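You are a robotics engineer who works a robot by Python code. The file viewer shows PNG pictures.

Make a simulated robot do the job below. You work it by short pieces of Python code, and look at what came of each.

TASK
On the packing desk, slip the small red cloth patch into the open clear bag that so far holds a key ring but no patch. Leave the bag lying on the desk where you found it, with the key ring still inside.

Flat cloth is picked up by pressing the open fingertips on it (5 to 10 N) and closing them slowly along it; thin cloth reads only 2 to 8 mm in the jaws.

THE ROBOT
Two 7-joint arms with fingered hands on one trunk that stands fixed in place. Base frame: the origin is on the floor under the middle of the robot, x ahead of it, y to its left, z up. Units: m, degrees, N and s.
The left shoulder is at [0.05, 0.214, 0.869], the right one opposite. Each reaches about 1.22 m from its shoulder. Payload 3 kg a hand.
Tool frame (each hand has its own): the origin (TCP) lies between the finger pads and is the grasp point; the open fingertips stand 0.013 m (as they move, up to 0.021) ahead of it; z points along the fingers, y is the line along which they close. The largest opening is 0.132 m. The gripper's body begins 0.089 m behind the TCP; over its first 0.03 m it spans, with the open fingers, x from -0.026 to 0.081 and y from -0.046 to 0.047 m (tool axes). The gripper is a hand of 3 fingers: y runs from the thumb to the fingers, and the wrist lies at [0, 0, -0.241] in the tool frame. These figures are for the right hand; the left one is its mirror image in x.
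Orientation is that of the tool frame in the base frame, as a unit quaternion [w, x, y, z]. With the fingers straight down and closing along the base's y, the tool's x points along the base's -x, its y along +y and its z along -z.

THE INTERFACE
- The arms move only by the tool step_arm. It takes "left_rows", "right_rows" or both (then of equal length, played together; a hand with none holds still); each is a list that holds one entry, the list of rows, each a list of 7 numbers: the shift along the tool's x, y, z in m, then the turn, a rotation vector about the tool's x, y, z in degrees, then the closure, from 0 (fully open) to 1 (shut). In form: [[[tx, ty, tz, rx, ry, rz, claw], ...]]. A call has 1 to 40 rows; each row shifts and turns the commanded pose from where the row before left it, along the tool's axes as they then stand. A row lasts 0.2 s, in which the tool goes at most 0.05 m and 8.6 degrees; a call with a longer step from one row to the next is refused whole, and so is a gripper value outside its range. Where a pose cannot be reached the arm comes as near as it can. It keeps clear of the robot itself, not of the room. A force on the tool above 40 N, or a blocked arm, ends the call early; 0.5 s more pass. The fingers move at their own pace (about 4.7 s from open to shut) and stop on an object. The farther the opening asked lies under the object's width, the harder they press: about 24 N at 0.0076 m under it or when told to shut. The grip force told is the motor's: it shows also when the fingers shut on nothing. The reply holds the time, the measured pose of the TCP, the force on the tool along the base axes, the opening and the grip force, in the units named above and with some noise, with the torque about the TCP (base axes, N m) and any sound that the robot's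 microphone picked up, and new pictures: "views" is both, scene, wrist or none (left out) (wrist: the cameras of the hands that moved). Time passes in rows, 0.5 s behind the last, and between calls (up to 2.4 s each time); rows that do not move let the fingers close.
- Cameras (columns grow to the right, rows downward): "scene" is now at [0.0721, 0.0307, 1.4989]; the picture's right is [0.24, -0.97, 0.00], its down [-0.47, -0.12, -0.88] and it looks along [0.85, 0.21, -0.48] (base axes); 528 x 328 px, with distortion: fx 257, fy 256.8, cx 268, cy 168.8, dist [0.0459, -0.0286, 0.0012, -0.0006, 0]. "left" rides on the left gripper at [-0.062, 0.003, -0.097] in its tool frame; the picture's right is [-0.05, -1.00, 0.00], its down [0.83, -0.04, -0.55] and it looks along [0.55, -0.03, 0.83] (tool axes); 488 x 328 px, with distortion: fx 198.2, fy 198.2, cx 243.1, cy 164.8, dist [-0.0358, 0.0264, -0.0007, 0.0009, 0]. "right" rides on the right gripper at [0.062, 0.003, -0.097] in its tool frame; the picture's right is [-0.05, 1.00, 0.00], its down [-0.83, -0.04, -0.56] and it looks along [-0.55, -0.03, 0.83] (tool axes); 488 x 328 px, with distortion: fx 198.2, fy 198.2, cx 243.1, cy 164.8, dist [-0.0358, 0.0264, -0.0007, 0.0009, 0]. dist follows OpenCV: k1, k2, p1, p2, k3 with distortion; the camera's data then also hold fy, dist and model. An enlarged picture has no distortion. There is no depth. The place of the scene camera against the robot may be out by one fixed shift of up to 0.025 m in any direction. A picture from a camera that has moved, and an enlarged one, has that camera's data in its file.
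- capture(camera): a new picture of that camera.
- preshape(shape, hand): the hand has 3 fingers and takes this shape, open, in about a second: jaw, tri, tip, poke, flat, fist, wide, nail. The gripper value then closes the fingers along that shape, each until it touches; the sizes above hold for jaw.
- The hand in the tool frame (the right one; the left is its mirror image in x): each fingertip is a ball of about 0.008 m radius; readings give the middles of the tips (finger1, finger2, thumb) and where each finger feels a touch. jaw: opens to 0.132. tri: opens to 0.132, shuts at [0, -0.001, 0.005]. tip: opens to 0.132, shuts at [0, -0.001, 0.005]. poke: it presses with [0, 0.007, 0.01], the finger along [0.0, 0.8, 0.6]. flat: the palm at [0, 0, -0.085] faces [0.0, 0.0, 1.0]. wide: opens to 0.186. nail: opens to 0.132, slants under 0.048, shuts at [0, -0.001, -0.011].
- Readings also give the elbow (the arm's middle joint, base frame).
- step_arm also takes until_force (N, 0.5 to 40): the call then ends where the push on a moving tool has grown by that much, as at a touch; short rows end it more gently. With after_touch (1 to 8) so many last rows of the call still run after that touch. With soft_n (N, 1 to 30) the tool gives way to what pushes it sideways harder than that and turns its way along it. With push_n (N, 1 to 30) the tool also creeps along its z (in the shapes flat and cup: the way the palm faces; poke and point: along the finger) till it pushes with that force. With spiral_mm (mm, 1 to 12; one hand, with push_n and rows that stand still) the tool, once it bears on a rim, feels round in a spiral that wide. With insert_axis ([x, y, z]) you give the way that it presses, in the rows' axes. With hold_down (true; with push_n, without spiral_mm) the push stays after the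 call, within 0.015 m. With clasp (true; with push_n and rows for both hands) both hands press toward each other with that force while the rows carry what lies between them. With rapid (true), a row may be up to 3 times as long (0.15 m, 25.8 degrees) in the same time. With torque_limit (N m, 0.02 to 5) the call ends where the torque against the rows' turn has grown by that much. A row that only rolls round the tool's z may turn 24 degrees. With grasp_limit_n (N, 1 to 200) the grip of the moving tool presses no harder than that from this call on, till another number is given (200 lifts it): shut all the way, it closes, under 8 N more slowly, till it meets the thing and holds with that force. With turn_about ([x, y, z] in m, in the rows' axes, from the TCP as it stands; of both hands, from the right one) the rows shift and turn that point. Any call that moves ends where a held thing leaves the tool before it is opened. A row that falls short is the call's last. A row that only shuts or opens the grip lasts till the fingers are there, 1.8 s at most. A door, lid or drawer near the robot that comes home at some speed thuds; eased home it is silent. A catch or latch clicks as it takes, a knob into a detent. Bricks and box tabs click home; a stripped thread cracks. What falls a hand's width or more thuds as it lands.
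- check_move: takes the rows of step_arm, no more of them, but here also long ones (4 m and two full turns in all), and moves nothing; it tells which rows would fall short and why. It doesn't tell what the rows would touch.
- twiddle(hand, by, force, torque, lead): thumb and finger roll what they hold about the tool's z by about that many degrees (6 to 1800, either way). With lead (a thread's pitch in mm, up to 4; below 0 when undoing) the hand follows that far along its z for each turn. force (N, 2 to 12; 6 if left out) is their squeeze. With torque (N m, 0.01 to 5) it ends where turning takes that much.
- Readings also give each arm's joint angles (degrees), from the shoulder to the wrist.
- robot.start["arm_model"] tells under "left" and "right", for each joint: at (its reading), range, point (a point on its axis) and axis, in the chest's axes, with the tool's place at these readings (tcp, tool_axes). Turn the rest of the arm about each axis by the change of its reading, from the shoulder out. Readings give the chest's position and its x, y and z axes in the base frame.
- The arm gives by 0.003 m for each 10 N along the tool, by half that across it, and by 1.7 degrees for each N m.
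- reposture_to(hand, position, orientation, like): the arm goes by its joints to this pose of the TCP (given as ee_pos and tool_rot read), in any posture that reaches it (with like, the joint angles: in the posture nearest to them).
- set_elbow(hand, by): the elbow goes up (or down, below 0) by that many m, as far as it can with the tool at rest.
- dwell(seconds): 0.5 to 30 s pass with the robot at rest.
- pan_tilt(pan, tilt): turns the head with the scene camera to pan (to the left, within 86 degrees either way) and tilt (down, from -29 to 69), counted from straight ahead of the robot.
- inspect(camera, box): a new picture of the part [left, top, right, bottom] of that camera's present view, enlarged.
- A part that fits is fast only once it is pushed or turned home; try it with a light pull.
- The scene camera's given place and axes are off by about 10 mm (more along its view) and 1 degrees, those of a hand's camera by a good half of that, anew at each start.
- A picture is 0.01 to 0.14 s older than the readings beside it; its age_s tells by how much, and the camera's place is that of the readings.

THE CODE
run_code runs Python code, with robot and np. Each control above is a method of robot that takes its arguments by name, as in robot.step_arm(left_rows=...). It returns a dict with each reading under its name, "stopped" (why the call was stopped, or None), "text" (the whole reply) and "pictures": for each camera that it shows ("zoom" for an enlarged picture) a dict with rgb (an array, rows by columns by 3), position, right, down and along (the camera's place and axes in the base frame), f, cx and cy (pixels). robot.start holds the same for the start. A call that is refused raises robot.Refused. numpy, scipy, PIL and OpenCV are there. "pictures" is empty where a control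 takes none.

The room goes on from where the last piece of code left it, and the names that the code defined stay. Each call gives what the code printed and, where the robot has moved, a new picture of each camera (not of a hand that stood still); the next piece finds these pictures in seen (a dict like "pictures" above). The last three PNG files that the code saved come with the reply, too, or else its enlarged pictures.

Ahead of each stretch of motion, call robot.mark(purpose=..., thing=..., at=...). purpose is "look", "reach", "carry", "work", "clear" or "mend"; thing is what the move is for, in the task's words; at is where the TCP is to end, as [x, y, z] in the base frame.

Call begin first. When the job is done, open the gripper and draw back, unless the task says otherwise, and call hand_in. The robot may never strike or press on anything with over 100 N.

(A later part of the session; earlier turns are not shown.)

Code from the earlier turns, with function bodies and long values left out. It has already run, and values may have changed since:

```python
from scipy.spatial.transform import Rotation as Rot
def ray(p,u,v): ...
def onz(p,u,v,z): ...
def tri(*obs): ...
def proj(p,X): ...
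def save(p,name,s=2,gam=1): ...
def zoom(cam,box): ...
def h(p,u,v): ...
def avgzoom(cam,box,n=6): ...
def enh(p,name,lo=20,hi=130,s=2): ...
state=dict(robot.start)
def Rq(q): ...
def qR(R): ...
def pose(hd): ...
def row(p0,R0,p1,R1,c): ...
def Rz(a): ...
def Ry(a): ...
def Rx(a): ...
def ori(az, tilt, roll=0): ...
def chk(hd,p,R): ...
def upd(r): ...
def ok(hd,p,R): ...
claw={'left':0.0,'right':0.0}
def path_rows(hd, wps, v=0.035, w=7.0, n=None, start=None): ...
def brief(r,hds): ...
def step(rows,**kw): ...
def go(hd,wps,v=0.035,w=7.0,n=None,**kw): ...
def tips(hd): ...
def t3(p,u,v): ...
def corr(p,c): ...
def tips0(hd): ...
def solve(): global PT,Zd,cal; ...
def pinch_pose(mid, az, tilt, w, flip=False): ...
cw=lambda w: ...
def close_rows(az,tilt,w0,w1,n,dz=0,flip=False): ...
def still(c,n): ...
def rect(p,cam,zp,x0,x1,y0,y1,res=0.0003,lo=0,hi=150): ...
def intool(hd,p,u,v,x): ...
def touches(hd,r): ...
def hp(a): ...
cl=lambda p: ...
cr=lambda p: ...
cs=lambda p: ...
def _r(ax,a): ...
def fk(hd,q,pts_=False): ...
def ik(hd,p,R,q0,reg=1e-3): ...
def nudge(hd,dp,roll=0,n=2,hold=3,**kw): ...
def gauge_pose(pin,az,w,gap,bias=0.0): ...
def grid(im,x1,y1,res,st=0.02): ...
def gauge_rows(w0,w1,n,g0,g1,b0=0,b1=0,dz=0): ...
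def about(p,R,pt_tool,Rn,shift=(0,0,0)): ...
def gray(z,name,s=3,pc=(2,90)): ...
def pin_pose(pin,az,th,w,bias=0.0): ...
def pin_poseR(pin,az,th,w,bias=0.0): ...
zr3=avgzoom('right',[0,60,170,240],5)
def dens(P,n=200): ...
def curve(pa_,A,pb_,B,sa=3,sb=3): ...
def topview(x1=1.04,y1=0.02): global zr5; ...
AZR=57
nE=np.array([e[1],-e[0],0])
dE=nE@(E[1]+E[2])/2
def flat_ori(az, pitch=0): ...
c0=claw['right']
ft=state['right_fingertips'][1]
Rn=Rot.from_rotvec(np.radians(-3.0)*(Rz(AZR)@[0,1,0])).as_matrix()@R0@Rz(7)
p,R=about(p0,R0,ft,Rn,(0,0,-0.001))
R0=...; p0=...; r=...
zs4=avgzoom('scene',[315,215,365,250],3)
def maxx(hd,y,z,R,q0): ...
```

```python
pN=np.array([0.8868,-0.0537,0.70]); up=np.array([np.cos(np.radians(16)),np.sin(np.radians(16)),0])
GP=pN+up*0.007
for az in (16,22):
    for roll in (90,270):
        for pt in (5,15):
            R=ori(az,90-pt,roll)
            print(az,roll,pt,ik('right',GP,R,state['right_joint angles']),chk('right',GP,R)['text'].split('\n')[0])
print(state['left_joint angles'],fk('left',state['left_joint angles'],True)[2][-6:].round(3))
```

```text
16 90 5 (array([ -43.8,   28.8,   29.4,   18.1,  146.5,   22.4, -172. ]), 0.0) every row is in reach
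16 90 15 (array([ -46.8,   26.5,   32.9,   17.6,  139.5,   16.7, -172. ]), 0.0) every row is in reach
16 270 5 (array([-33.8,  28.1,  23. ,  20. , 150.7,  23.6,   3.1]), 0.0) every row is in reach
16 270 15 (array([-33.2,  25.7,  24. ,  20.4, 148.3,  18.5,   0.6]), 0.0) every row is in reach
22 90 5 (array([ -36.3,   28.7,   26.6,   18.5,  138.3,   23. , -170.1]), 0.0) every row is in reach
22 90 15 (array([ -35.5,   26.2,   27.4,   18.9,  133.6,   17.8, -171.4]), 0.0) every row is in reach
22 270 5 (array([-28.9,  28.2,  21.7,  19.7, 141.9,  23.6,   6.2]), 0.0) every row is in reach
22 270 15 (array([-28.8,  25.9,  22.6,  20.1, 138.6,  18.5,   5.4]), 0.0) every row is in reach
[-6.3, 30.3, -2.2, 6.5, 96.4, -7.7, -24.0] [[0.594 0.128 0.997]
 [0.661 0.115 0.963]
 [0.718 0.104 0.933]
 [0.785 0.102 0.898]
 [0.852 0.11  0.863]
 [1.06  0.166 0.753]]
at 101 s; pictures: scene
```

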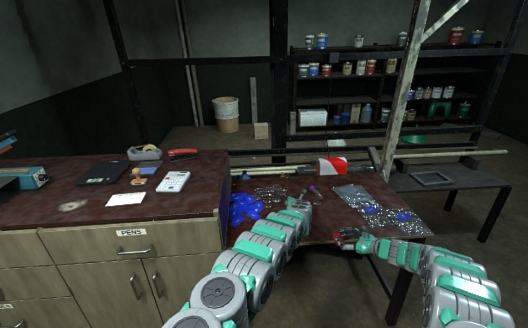

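```python
def hand_spheres(hd,w):
    m=1 if hd=='right' else -1; a=w/2+0.009; S=[]
    for x in (-0.012,0.012):
        S+=[(x,a,0.005,0.010),(x,a+0.007,-0.004,0.009),(x,a+0.015,-0.013,0.012),(x,0.043+0.35*w/1,-0.045,0.014),(x,0.035,-0.07,0.013)]
    S+=[(0,-a,0.004,0.0105),(0,-a-0.008,-0.018,0.014),(0,-0.038-0.3*w,-0.047,0.016),(0,-0.035,-0.07,0.014)]
    S+=[(0,-0.02,-0.112,0.029),(0,0.02,-0.112,0.029),(0,0,-0.15,0.035),(0,0,-0.2,0.05),(0,0,-0.241,0.055),(m*0.068,0.003,-0.105,0.019)]
    return np.array(S)
def poses_of(hd,rows,start=None):
    p,R=start if start is not None else pose(hd); out=[]
    for a in rows:
        p=p+R@np.array(a[:3]); R=R@Rot.from_rotvec(np.radians(a[3:6])).as_matrix(); out.append((p,R,0.132*(1-a[6])))
    return out
def desk_clear(hd,p,R,w):
    S=hand_spheres(hd,w); C=p+S[:,:3]@R.T
    a=np.maximum(dE-C@nE,0); b=np.maximum(C[:,2]-0.70,0)
    return (np.hypot(a,b)-S[:,3]).min()
def patch_clear(p,R,w):
    S=hand_spheres('right',w); C=p+S[:,:3]@R.T-pN; vp=np.array([-up[1],up[0],0])
    u=C@up; v=C@vp
    return (np.sqrt(np.maximum(np.abs(u-0.0335)-0.0335,0)**2+np.maximum(np.abs(v)-0.02,0)**2+C[:,2]**2)-S[:,3]).min()
GP=pN+up*0.0085+[0,0,0.005]; RG=ori(20,82,270); cg=cw(0.036)
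p0,R0=pose('right')
W=[(p0+[0,0,0.014],R0,claw['right']),([0.89,-0.054,0.748],ori(46,74,195),cg),([0.866,-0.061,0.732],ori(30,78,240),cg),(GP-up*0.034,RG,cg)]
rows=path_rows('right',W,v=0.009,w=7)
print([(round(desk_clear('right',*a),3),round(patch_clear(*a),3)) for a in poses_of('right',rows)])
robot.mark(purpose='reach',thing='overhanging end of the red cloth patch',at=[float(x) for x in GP])
if min(min(desk_clear('right',*a),patch_clear(*a)) for a in poses_of('right',rows)[1:])>0.003:
    r=go('right',W,v=0.009,w=7); print(tips('right'))
    zs4=avgzoom('scene',[315,220,365,255],3); save(zs4,'c.png',s=2,gam=0.6)
    zr7=avgzoom('right',[160,85,340,206],3); save(zr7,'a.png',s=2,gam=0.7)
```

```text
[(np.float64(0.003), np.float64(0.003)), (np.float64(0.008), np.float64(0.008)), (np.float64(0.013), np.float64(0.013)), (np.float64(0.015), np.float64(0.015)), (np.float64(0.016), np.float64(0.016)), (np.float64(0.017), np.float64(0.017)), (np.float64(0.018), np.float64(0.018)), (np.float64(0.02), np.float64(0.019)), (np.float64(0.019), np.float64(0.015)), (np.float64(0.019), np.float64(0.011)), (np.float64(0.02), np.float64(0.007)), (np.float64(0.023), np.float64(0.005)), (np.float64(0.026), np.float64(0.004)), (np.float64(0.028), np.float64(0.006)), (np.float64(0.03), np.float64(0.009)), (np.float64(0.033), np.float64(0.011)), (np.float64(0.032), np.float64(0.008)), (np.float64(0.033), np.float64(0.008)), (np.float64(0.035), np.float64(0.01)), (np.float64(0.036), np.float64(0.013)), (np.float64(0.037), np.float64(0.017)), (np.float64(0.038), np.float64(0.02)), (np.float64(0.038), np.float64(0.022))]
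t 106.0 stopped None
right {'ee_pos': [0.8632, -0.0611, 0.7034], 'tool_rot': [-0.538, 0.618, -0.434, 0.375], 'force': [0.8, 0.4, -0.1], 'torque': [0.04, -0.03, -0.03], 'width': 0.0357, 'finger_force': 0.1, 'shape': 'jaw', 'fingertips': [[0.0124, 0.0264, 0.0049], [-0.0123, 0.0261, 0.0052], [0.0001, -0.0271, 0.0039]], 'joint angles': [-29.0, 26.2, 24.7, 22.2, 139.8, 23.3, -0.9], "joints allow a turn about the tool's z of": [170.0, -180.0]}
[[ 0.8685 -0.0723  0.6765]
 [ 0.8604 -0.0489  0.6769]
 [ 0.8705 -0.0587  0.7297]]
at 106 s; pictures: scene, right, c.png, a.png
```

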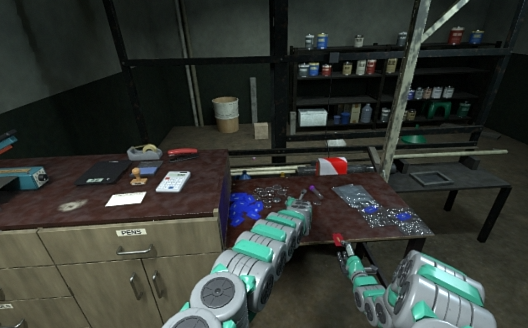

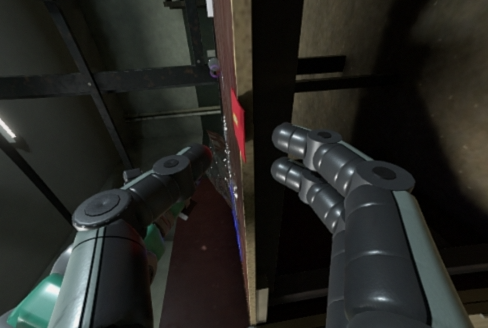

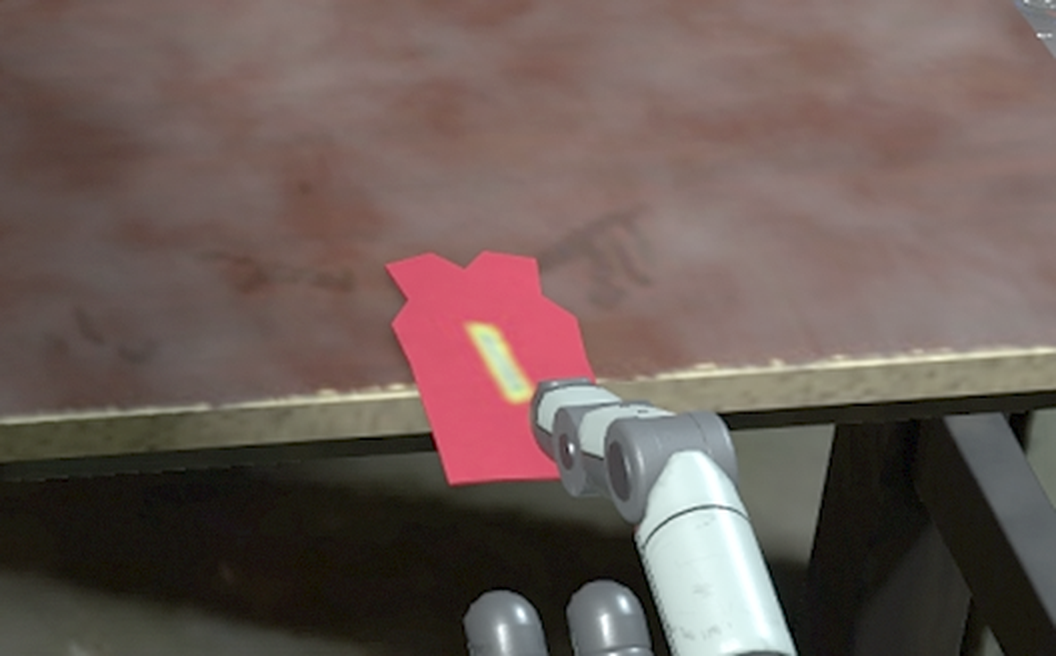

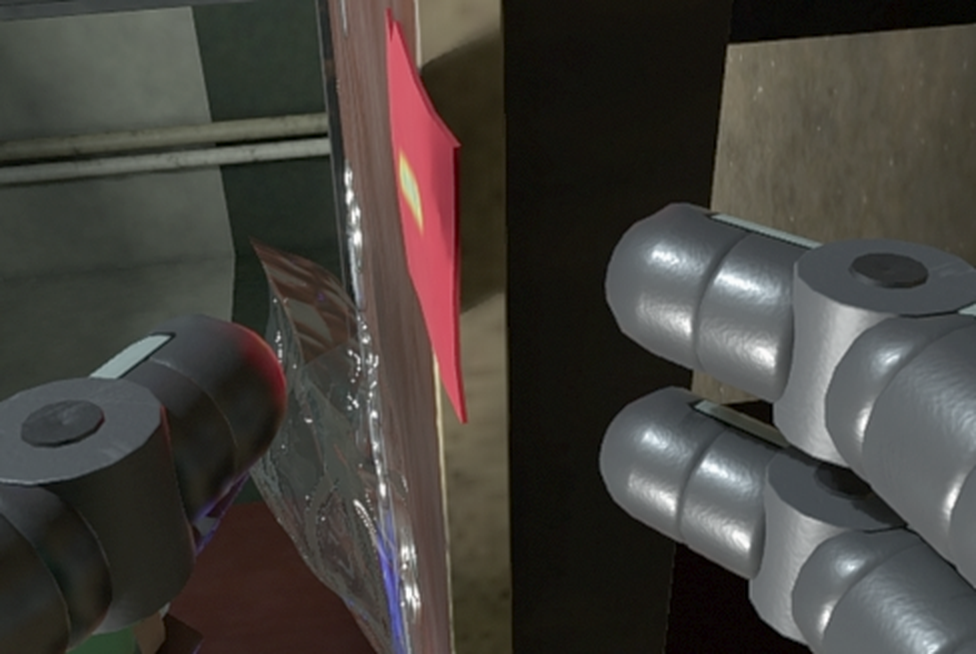

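```python
print(tri(h(cr(zr7),466,422),h(cs(zs4),449,485)))
r=go('right',[(GP,RG,cw(0.022))],v=0.008); print(tips('right'))
if r['stopped'] is None and np.linalg.norm(r['right_force'])<3:
    robot.mark(purpose='work',thing='grip the red cloth patch',at=[float(x) for x in GP])
    rows=[[0,0,0,0,0,0,cw(w)] for w in (0.018,0.014,0.010,0.006,0.002,0,0,0)]
    r=step({'right':rows},grasp_limit_n=8); print(tips('right'))
zs4=avgzoom('scene',[315,220,365,255],3); save(zs4,'c.png',s=2,gam=0.6)
zr7=avgzoom('right',[160,60,340,181],3); save(zr7,'a.png',s=2,gam=0.7)
```

```text
(array([ 0.8794331 , -0.03639152,  0.69929801]), [0.0013, 0.0013])
t 107.7 stopped None
right {'ee_pos': [0.8946, -0.0509, 0.7041], 'tool_rot': [-0.538, 0.618, -0.434, 0.375], 'force': [0.7, -0.3, -0.7], 'torque': [0.04, -0.03, -0.01], 'width': 0.0222, 'finger_force': 0.2, 'shape': 'jaw', 'fingertips': [[0.0122, 0.0185, 0.0048], [-0.0119, 0.0174, 0.0045], [0.0, -0.0178, 0.0044]], 'joint angles': [-30.8, 27.3, 22.9, 20.0, 143.2, 21.9, 4.8], "joints allow a turn about the tool's z of": [170.0, -190.0]}
[[ 0.9008 -0.0616  0.6851]
 [ 0.8924 -0.039   0.6863]
 [ 0.9011 -0.0486  0.7211]]
t 111.4 stopped None
right {'ee_pos': [0.8945, -0.0509, 0.7039], 'tool_rot': [-0.538, 0.618, -0.434, 0.375], 'force': [-0.7, -0.1, -0.1], 'mean force': [0.06, -0.06, 0.02], 'torque': [-0.03, -0.01, 0.02], 'width': 0.0, 'finger_force': 7.6, 'shape': 'jaw', 'fingertips': [[0.0118, 0.0042, 0.0069], [-0.0128, 0.005, 0.0063], [-0.0004, -0.0069, 0.0054]], 'joint angles': [-30.8, 27.3, 22.9, 20.0, 143.2, 21.9, 4.8], "joints allow a turn about the tool's z of": [170.0, -190.0]}
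[[ 0.9044 -0.0598  0.6987]
 [ 0.8953 -0.037   0.6981]
 [ 0.9003 -0.0484  0.71  ]]
at 111 s; pictures: scene, right, c.png, a.png
```

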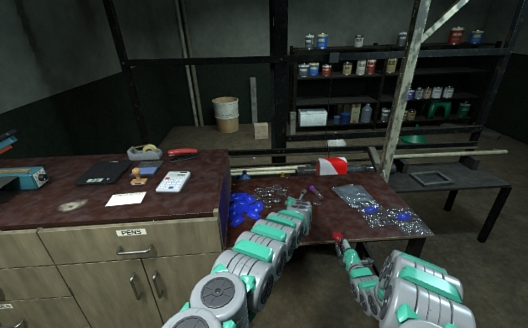

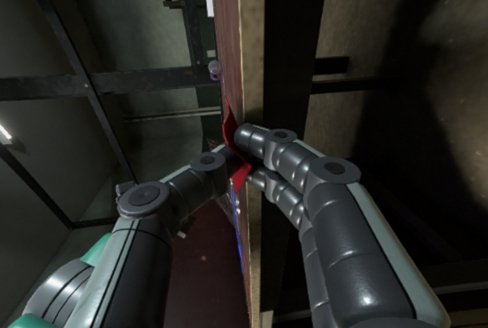

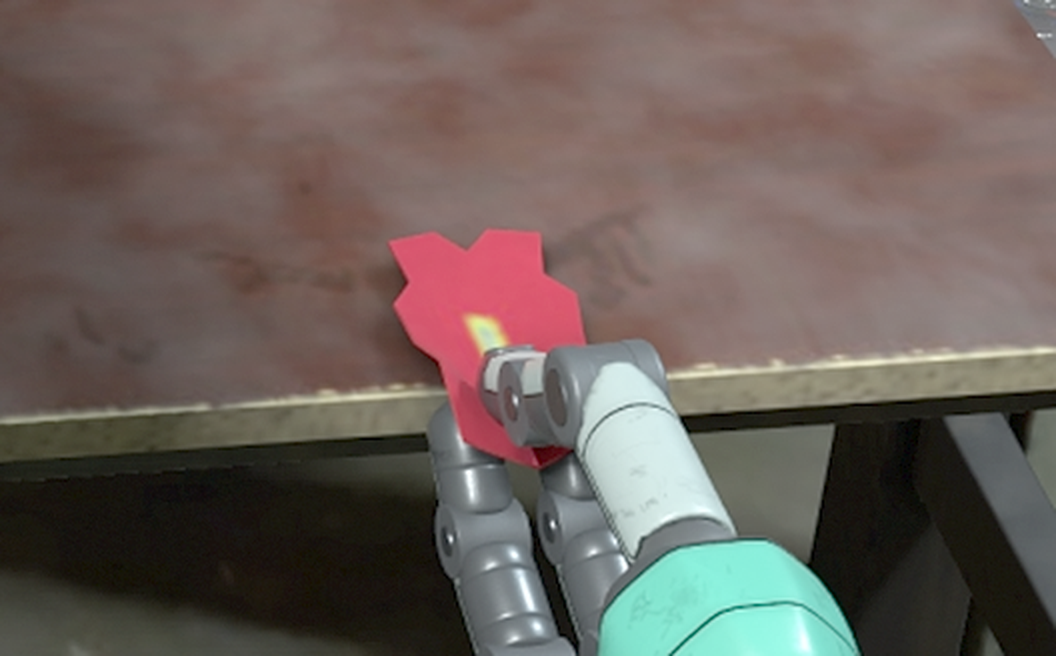

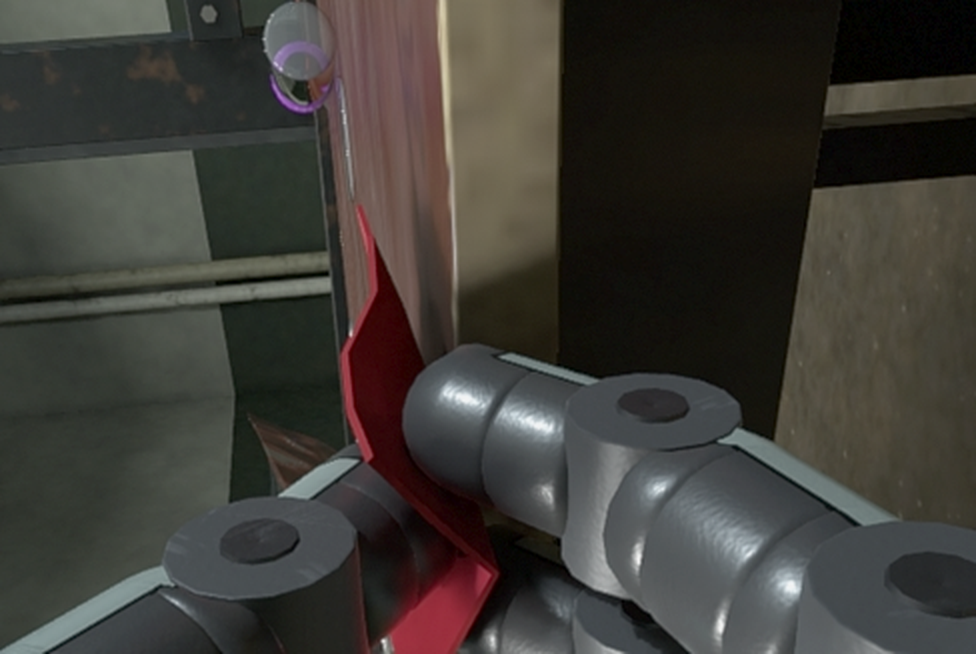

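```python
for k,uv in {'ring':(287,333),'disc':(100,217),'NR':(72,698)}.items(): print(k,onz(*t3(cr(zr3),*uv),0.704).round(3))
p0,R0=pose('right')
WR=[(p0+[0.002,0,0.02],R0,1.0),([0.915,-0.06,0.76],ori(32,76,250),1.0),([0.925,-0.075,0.82],ori(50,68,215),1.0),([0.915,-0.085,0.85],ori(66,62,185),1.0)]
rows=path_rows('right',WR,v=0.015,w=7)
print(min(desk_clear('right',*a) for a in poses_of('right',rows)))
q=state['right_joint angles']
for a in WR: q,e=ik('right',a[0],a[1],q); print(q,e)
print(robot.check_move(right_rows=[rows])['text'])
K=np.array([0.937,0.165,0.703])
pl,Rl=pose('left'); print(np.linalg.norm(pl-K))
WL=[]
for f in (0.25,0.5,0.75,1.0):
    zz=0.053+0.04*f; rr=np.sqrt(0.134**2-zz**2); a=np.radians(1-88*f)
    WL.append((K+[rr*np.cos(a),rr*np.sin(a),zz],ori(15-80*f,63+18*f,29),1.0))
q=state['left_joint angles']
for a in WL: q,e=ik('left',a[0],a[1],q); print(a[0].round(3),q,e)
rows=path_rows('left',WL,v=0.012,w=5); print(len(rows),robot.check_move(left_rows=[rows])['text'])
print(fk('left',q,True)[2].round(3))
```

```text
ring [0.955 0.142 0.704]
disc [0.949 0.186 0.704]
NR [0.904 0.093 0.704]
0.001515021119722874
[-29.7  26.2  22.9  20.6 142.4  21.5   3.1] 0.0
[-20.6  24.7  19.9  18.7 119.1  17.4  -1.3] 0.0
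[-6.6 24.3 11.5 14.1 82.6 17.8  0.1] 0.0
[12.9 26.5 -1.7  7.8 67.8 22.8 -7.8] 0.0
every row is in reach
right fingertips at the last pose, as now bent (base frame): [[0.924, -0.077, 0.858], [0.918, -0.087, 0.837], [0.911, -0.078, 0.849]]
0.13386463311868457
[1.047 0.123 0.766] [-4.2 27.8 -0.8 11.5  2.4 -5.6 59.2] 0.0
[1.019 0.088 0.776] [  2.9  27.3  -2.   12.9 -45.6 -11.   94.4] 0.0
[0.981 0.07  0.786] [  7.4  28.7  -0.8  11.  -74.  -17.3 110.2] 0.0
[0.942 0.069 0.796] [  9.2  33.3   1.7   3.4 -92.9 -25.1 129. ] 0.0
21 every row is in reach
left fingertips at the last pose, as now bent (base frame): [[0.941, 0.062, 0.807], [0.953, 0.07, 0.787], [0.939, 0.066, 0.793]]
[[0.05  0.214 0.953]
 [0.091 0.22  1.016]
 [0.16  0.231 1.046]
 [0.233 0.243 1.033]
 [0.307 0.258 1.02 ]
 [0.38  0.274 1.007]
 [0.452 0.29  0.99 ]
 [0.522 0.306 0.968]
 [0.592 0.322 0.942]
 [0.66  0.337 0.912]
 [0.718 0.351 0.886]
 [0.786 0.333 0.856]
 [0.841 0.286 0.834]
 [0.942 0.07  0.796]]
at 111 s; pictures: scene
```

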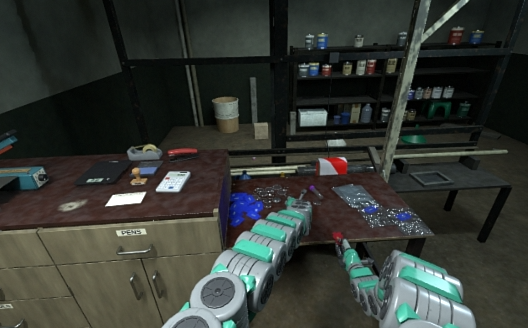

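```python
zc1=zoom('scene',[190,140,290,260]); save(zc1,'a.png',s=2,gam=0.7)
K0=np.array([0.948,0.172,0.703]); K1=np.array([0.952,0.10,0.703]); L0=np.linalg.norm(pl-K0); print(L0)
WL=[]
for f in (0.2,0.4,0.6,0.8,1.0):
    zz=0.053+0.037*f; rr=np.sqrt(L0**2-zz**2); g=min(1,f*1.15); a=np.radians(-2-82*g)
    WL.append((K0+(K1-K0)*f**2+[rr*np.cos(a),rr*np.sin(a),zz],ori(15-75*g,63+17*f,29),1.0))
q=state['left_joint angles']
for a in WL: q,e=ik('left',a[0],a[1],q); print(a[0].round(3),q,e)
rows=path_rows('left',WL,v=0.010,w=4); print(len(rows),robot.check_move(left_rows=[rows])['text'])
print(fk('left',q,True)[2][-6:].round(3))
for az in (60,70,80):
    for th in (60,70,80): print(az,th,maxx('right',0.01,0.76,ori(az,th,200),[0,30,0,8,70,22,0]))
```

```text
0.12393683875264869
[1.049 0.131 0.763] [-5.2 28.  -0.4 11.  13.7 -4.9 49.4] 0.0
[1.028 0.094 0.771] [  1.5  27.3  -2.4  12.6 -36.8  -8.8  89.7] 0.0
[1.001 0.062 0.778] [  4.4  28.   -1.3  11.8 -65.  -13.8 106.5] 0.0
[0.971 0.036 0.786] [  5.3  30.3   0.6   8.  -85.5 -19.4 120.2] 0.0
[0.961 0.015 0.793] [  4.5  32.    1.3   5.6 -87.9 -21.7 124.3] 0.0
26 every row is in reach
left fingertips at the last pose, as now bent (base frame): [[0.961, 0.009, 0.804], [0.972, 0.018, 0.785], [0.958, 0.013, 0.791]]
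[[0.598 0.272 0.959]
 [0.664 0.28  0.923]
 [0.721 0.288 0.892]
 [0.787 0.268 0.859]
 [0.842 0.222 0.835]
 [0.961 0.017 0.792]]
60 60 (np.float64(0.98), array([-0.8, 35.6,  1.8, -3.6, 58.9, 21.7, 32.2]))
60 70 (np.float64(0.98), array([ 0.6, 35.2,  1.8, -0.7, 74.9, 20.6, 16. ]))
60 80 (np.float64(0.96), array([ 2.1, 33.6,  1.5,  4.4, 93.4, 21.2, -6.9]))
70 60 (np.float64(0.94), array([ 0.6, 35.3,  2. , -3.2, 60.9, 25. , 25.1]))
70 70 (np.float64(0.94), array([ 2. , 36.7,  2.2, -3.2, 72.7, 24.9, 17.8]))
70 80 (np.float64(0.92), array([ 4.2, 34.4,  1.5,  2.9, 86.7, 24.8, -3.2]))
80 60 (np.float64(0.88), array([ 4.1, 31.2,  0.4,  3.4, 62.3, 25.7,  7.3]))
80 70 (np.float64(0.88), array([ 5.2, 33. ,  0.9,  2.6, 72.2, 27. ,  2.5]))
80 80 (np.float64(0.88), array([ 4.9, 36.3,  2.1, -0.4, 82.1, 28.8,  3. ]))
at 111 s; pictures: scene, a.png
```

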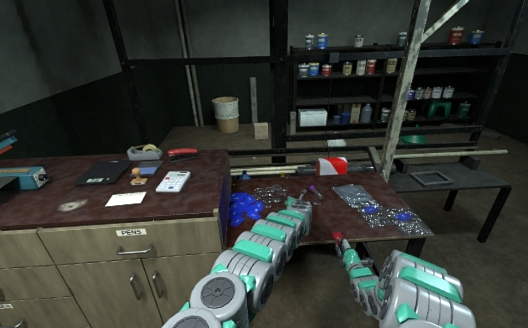

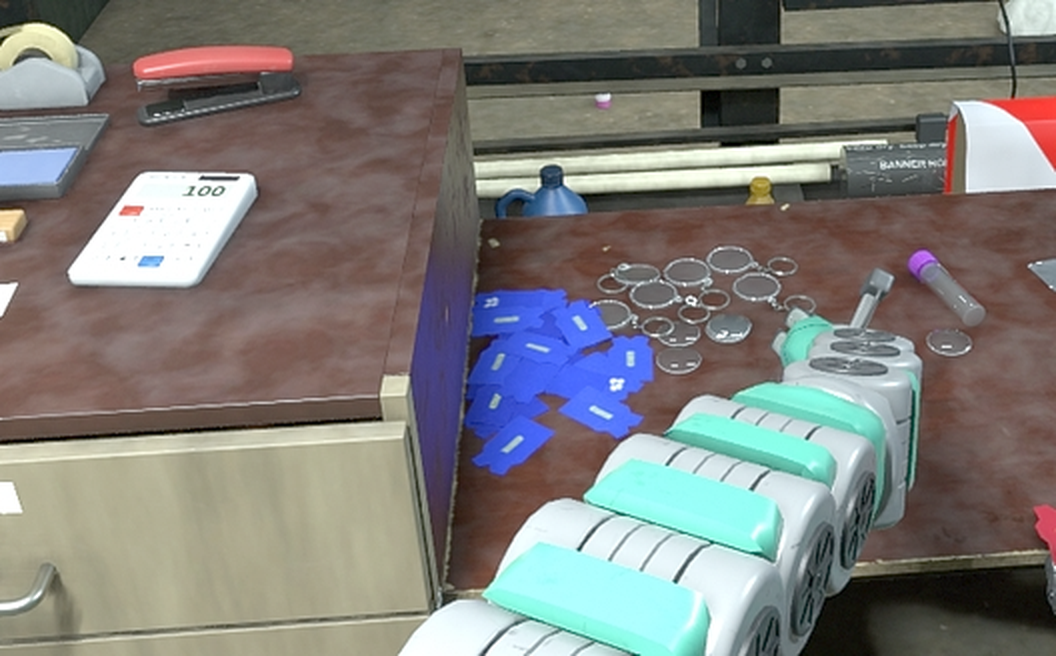

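```python
K1=np.array([0.94,0.10,0.703]); WL=[]
for f in (0.2,0.4,0.6,0.8,1.0):
    zz=0.053+0.037*f; rr=np.sqrt(L0**2-zz**2); g=min(1,f*1.1); a=np.radians(-2-82*g)
    WL.append((K0+(K1-K0)*f**2+[rr*np.cos(a),rr*np.sin(a),zz],ori(15-77*g,63+17*f,29),1.0))
p0,R0=pose('right')
WR=[(p0+[0.001,0,0.022],R0,1.0),([0.905,-0.068,0.76],ori(32,78,260),1.0),([0.905,-0.10,0.795],ori(50,72,245),1.0),([0.892,-0.125,0.81],ori(68,67,228),1.0)]
rl=path_rows('left',WL,v=0.010,w=4,n=28); rr_=path_rows('right',WR,v=0.01,w=7,n=20)+still(1,8)
t=robot.check_move(left_rows=[rl],right_rows=[rr_])['text']; print(t)
robot.mark(purpose='carry',thing='red patch, and the mouth of the bag toward it',at=[0.892,-0.125,0.81])
if 'every row is in reach' in t:
    r=step({'left':rl,'right':rr_}); print(tips('left'))
    zs5=avgzoom('scene',[275,190,355,245],3); enh(zs5,'a.png',0,170,s=3)
    zr8=avgzoom('right',[110,0,350,162],3); enh(zr8,'b.png',0,150,s=3)
```

```text
every row is in reach
left fingertips at the last pose, as now bent (base frame): [[0.948, 0.009, 0.804], [0.96, 0.018, 0.784], [0.946, 0.013, 0.791]]
right fingertips at the last pose, as now bent (base frame): [[0.905, -0.123, 0.814], [0.887, -0.122, 0.798], [0.89, -0.117, 0.814]]
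t 117.5 stopped None
left {'ee_pos': [0.9473, 0.0167, 0.7919], 'tool_rot': [0.614, 0.546, 0.539, -0.183], 'force': [-0.4, -0.5, 0.0], 'torque': [0.01, 0.02, 0.03], 'width': 0.0, 'finger_force': 5.3, 'shape': 'tip', 'fingertips': [[-0.0118, 0.0018, 0.003], [0.012, 0.0072, 0.0056], [0.0001, -0.0029, 0.0024]], 'joint angles': [27.9, 36.1, -14.4, -0.2, 78.1, 19.5, -40.5], "joints allow a turn about the tool's z of": [130.0, -220.0]}
right {'ee_pos': [0.8918, -0.1266, 0.812], 'tool_rot': [-0.467, 0.822, 0.143, 0.294], 'force': [0.1, -0.1, 0.3], 'torque': [0.0, -0.01, 0.02], 'width': 0.0, 'finger_force': 7.6, 'shape': 'jaw', 'fingertips': [[0.0118, 0.0042, 0.0069], [-0.0128, 0.005, 0.0063], [-0.0004, -0.0064, 0.0053]], 'joint angles': [12.3, 27.6, 2.0, 8.8, 71.3, 24.7, 23.9], "joints allow a turn about the tool's z of": [140.0, -230.0]}
[[0.946  0.0104 0.8024]
 [0.96   0.0186 0.784 ]
 [0.9461 0.0137 0.79  ]]
at 118 s; pictures: scene, right, left, a.png, b.png
```

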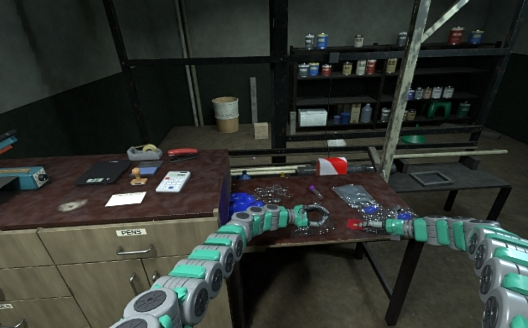

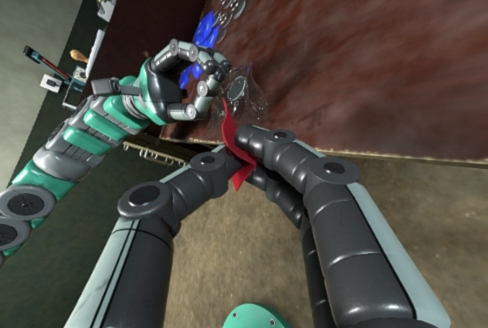

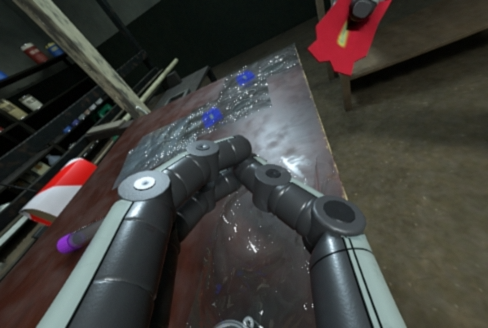

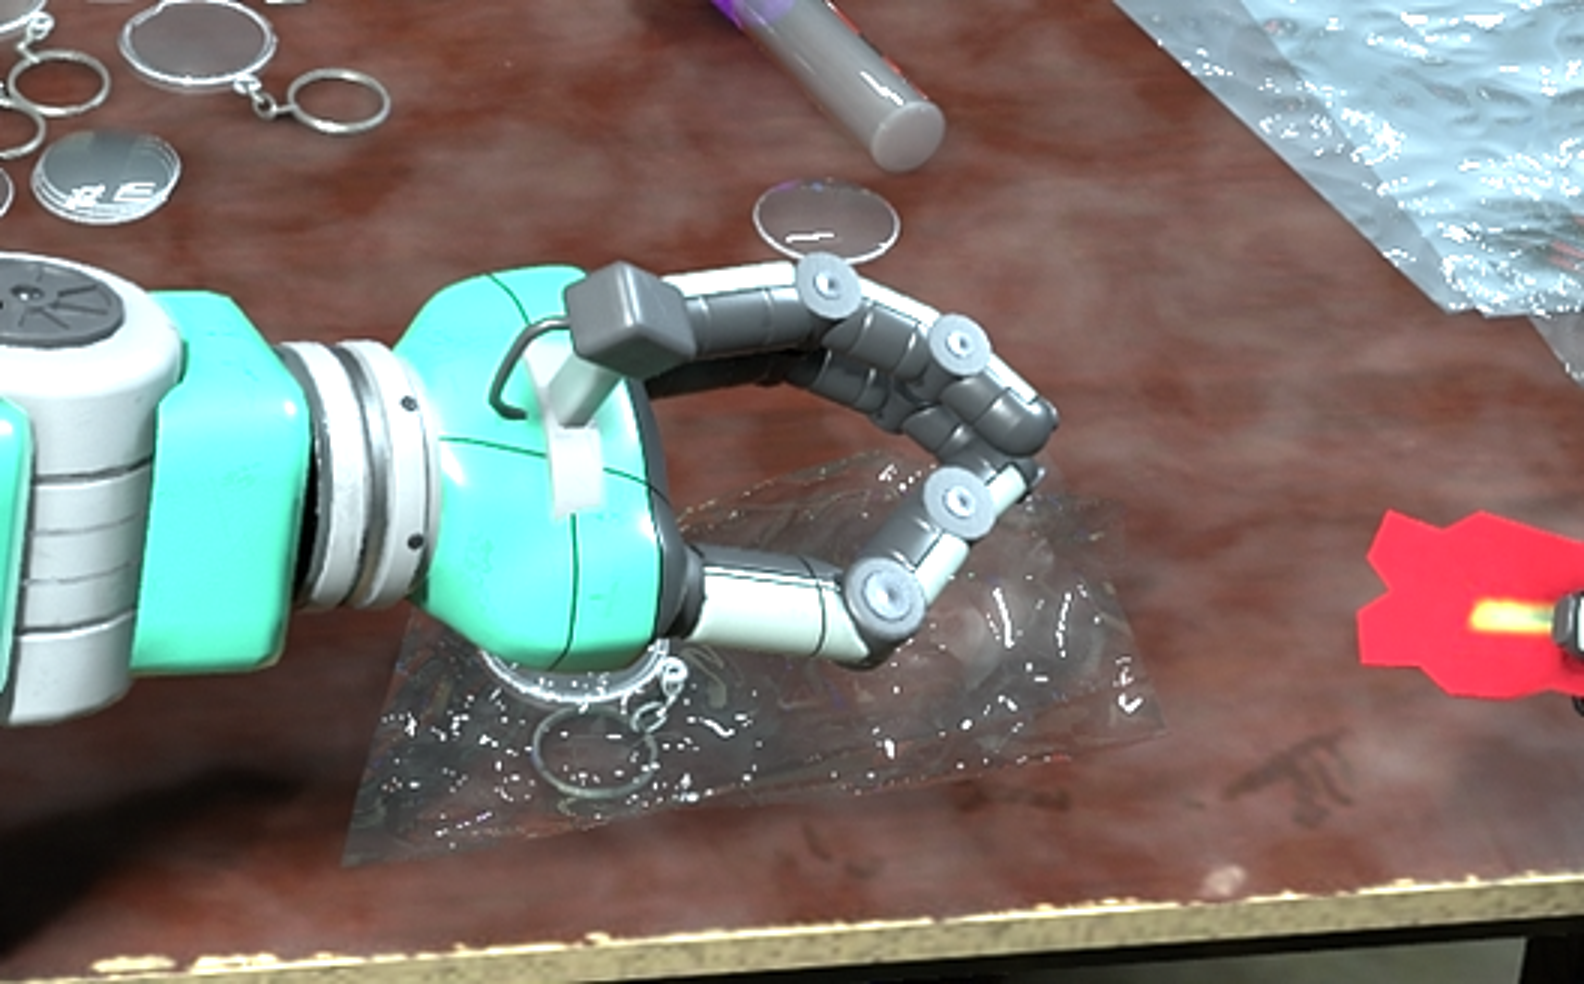

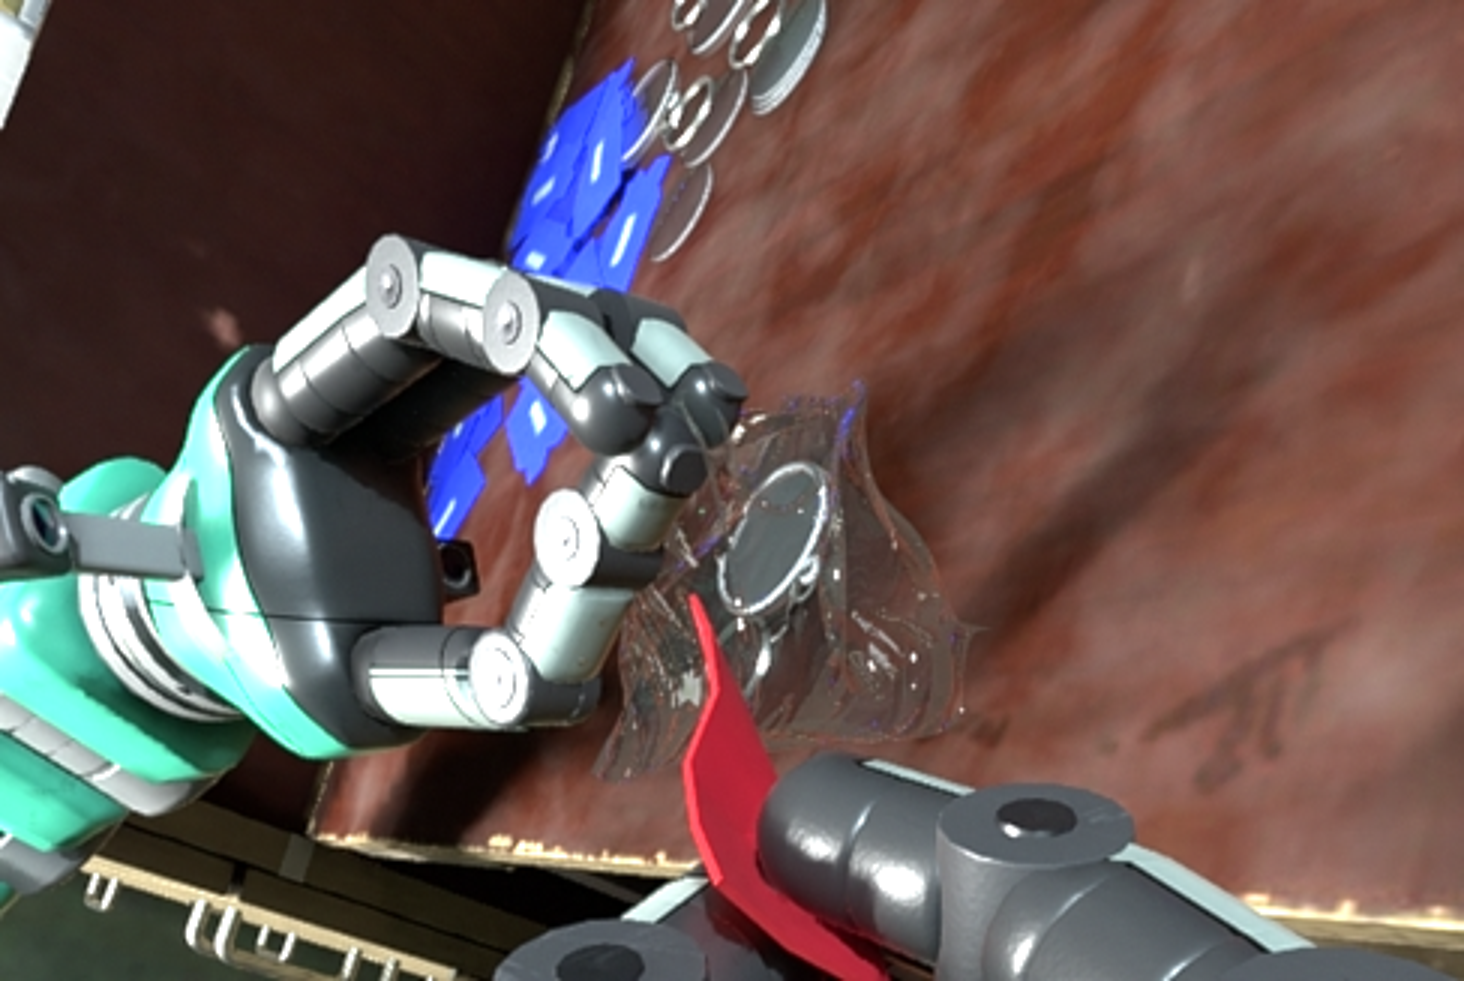

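```python
print(fk('left',state['left_joint angles'],True)[2][-8:].round(3))
zr9=avgzoom('right',[190,55,290,135],10); enh(zr9,'a.png',5,115,s=3)
zs6=avgzoom('scene',[304,209,342,238],10); enh(zs6,'b.png',15,125,s=3)
zl15=avgzoom('left',[170,115,380,256],8); enh(zl15,'c.png',5,160,s=3)
```

```text
[[0.433 0.313 0.949]
 [0.506 0.31  0.928]
 [0.579 0.307 0.908]
 [0.652 0.305 0.888]
 [0.715 0.302 0.871]
 [0.783 0.275 0.851]
 [0.838 0.225 0.834]
 [0.949 0.015 0.791]]
at 118 s; pictures: a.png, b.png, c.png
```

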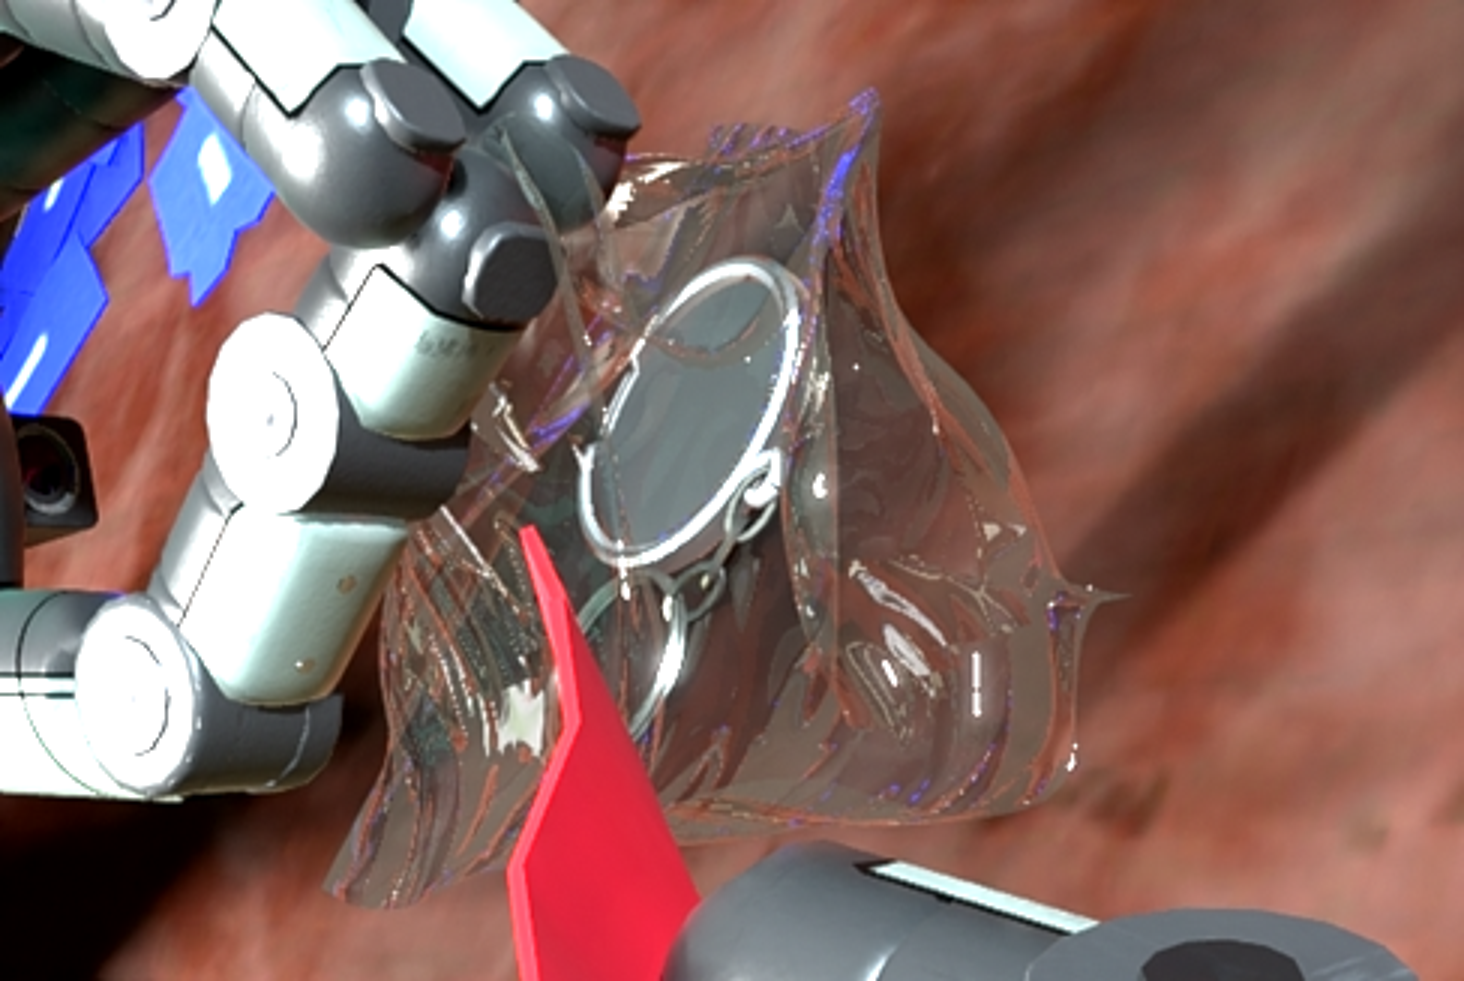

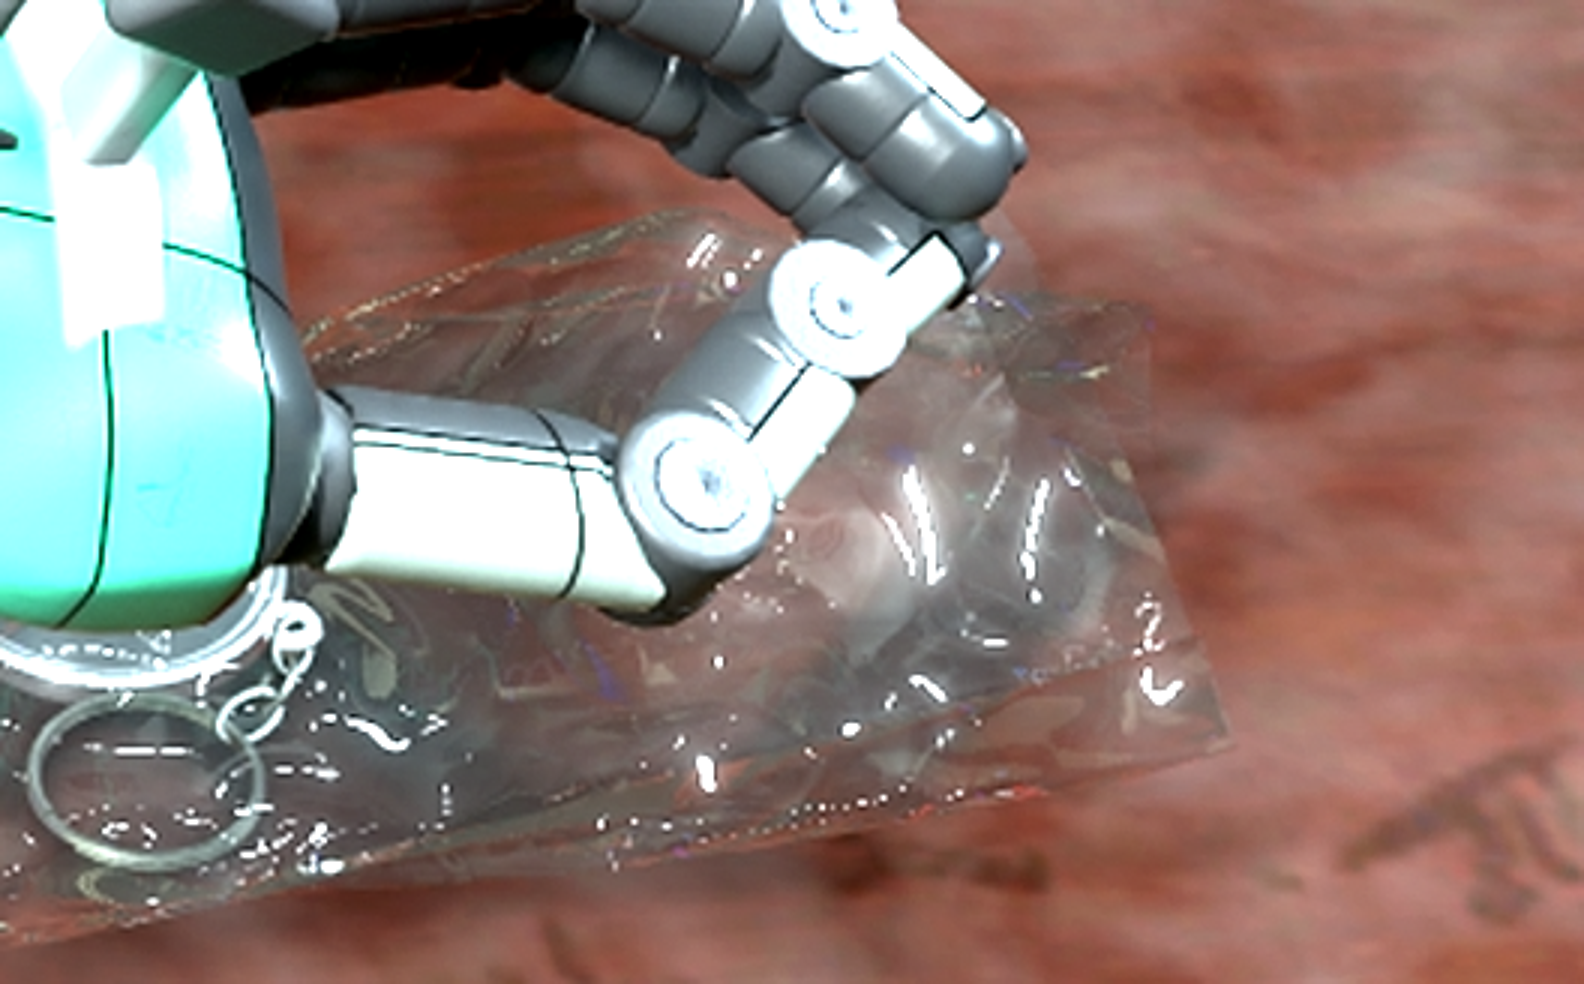

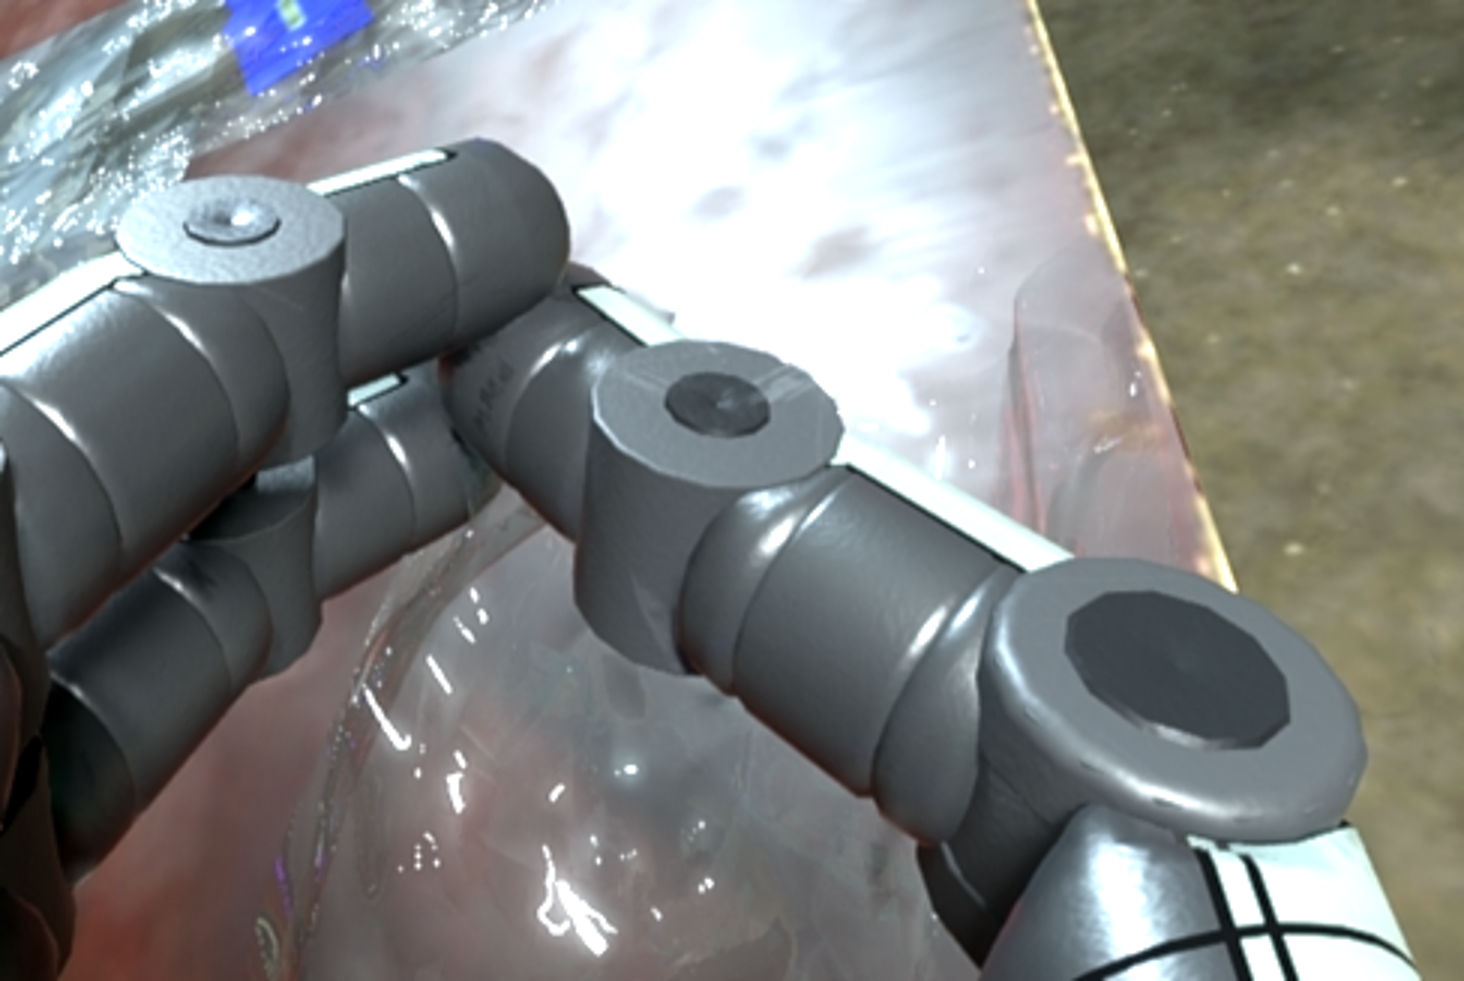

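```python
S_={'A(1150,315)':(1152,315),'B(1237,745)':(1237,745),'top':(985,212),'C(690,205)':(690,205),'D(1130,470)':(1132,470)}
R_={'(870,92)':(872,92),'(1130,595)':(1130,595),'(500,130)':(500,130),'(1070,775)':(1070,775),'(680,835)':(680,835),'(325,890)':(325,890),'(620,480)':(620,480)}
for a in S_:
    for b in R_:
        X,e=tri(t3(cs(zs6),*S_[a]),t3(cr(zr9),*R_[b]))
        if e[0]<0.006: print(a,b,X.round(3),e[0],(proj(cl(zl15),X)*3).round())
for T in tips('left'): print(proj(cr(zr9),T)*3,proj(cs(zs6),T)*3)
X=np.array([0.93,0,0.75])
for d in np.eye(3): print(d,(proj(cr(zr9),X+d*0.01)-proj(cr(zr9),X))*3)
zr9=avgzoom('right',[190,55,290,135],24); gray(zr9,'a.png',pc=(3,75))
zs6=avgzoom('scene',[304,209,342,238],24); gray(zs6,'b.png',pc=(3,70))
z=avgzoom('left',[250,125,370,206],12); enh(z,'c.png',40,230,s=3); zl16=z
```

```text
A(1150,315) (620,480) [ 0.939 -0.019  0.785] 0.0039 [749. 148.]
B(1237,745) (1070,775) [ 0.934 -0.033  0.731] 0.0021 [950. 385.]
top (870,92) [0.983 0.002 0.766] 0.0013 [401. 428.]
top (500,130) [0.957 0.004 0.793] 0.0036 [478. 279.]
C(690,205) (870,92) [0.996 0.039 0.748] 0.0036 [261. 778.]
C(690,205) (500,130) [0.966 0.04  0.779] 0.0022 [318. 689.]
D(1130,470) (325,890) [ 0.897 -0.018  0.794] 0.0053 [1224.   30.]
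D(1130,470) (620,480) [ 0.934 -0.015  0.776] 0.005 [816. 240.]
[342.82698741 219.15501366] [931.29634673 167.97755428]
[533.7102592  187.06793262] [857.87624792 206.63608694]
[439.23767096 292.15136911] [895.57723499 243.19177516]
[1. 0. 0.] [ 46.89381208 -90.50813627]
[0. 1. 0.] [-48.72609245 -19.82248919]
[0. 0. 1.] [-73.14192319 -46.16142286]
at 118 s; pictures: a.png, b.png, c.png
```

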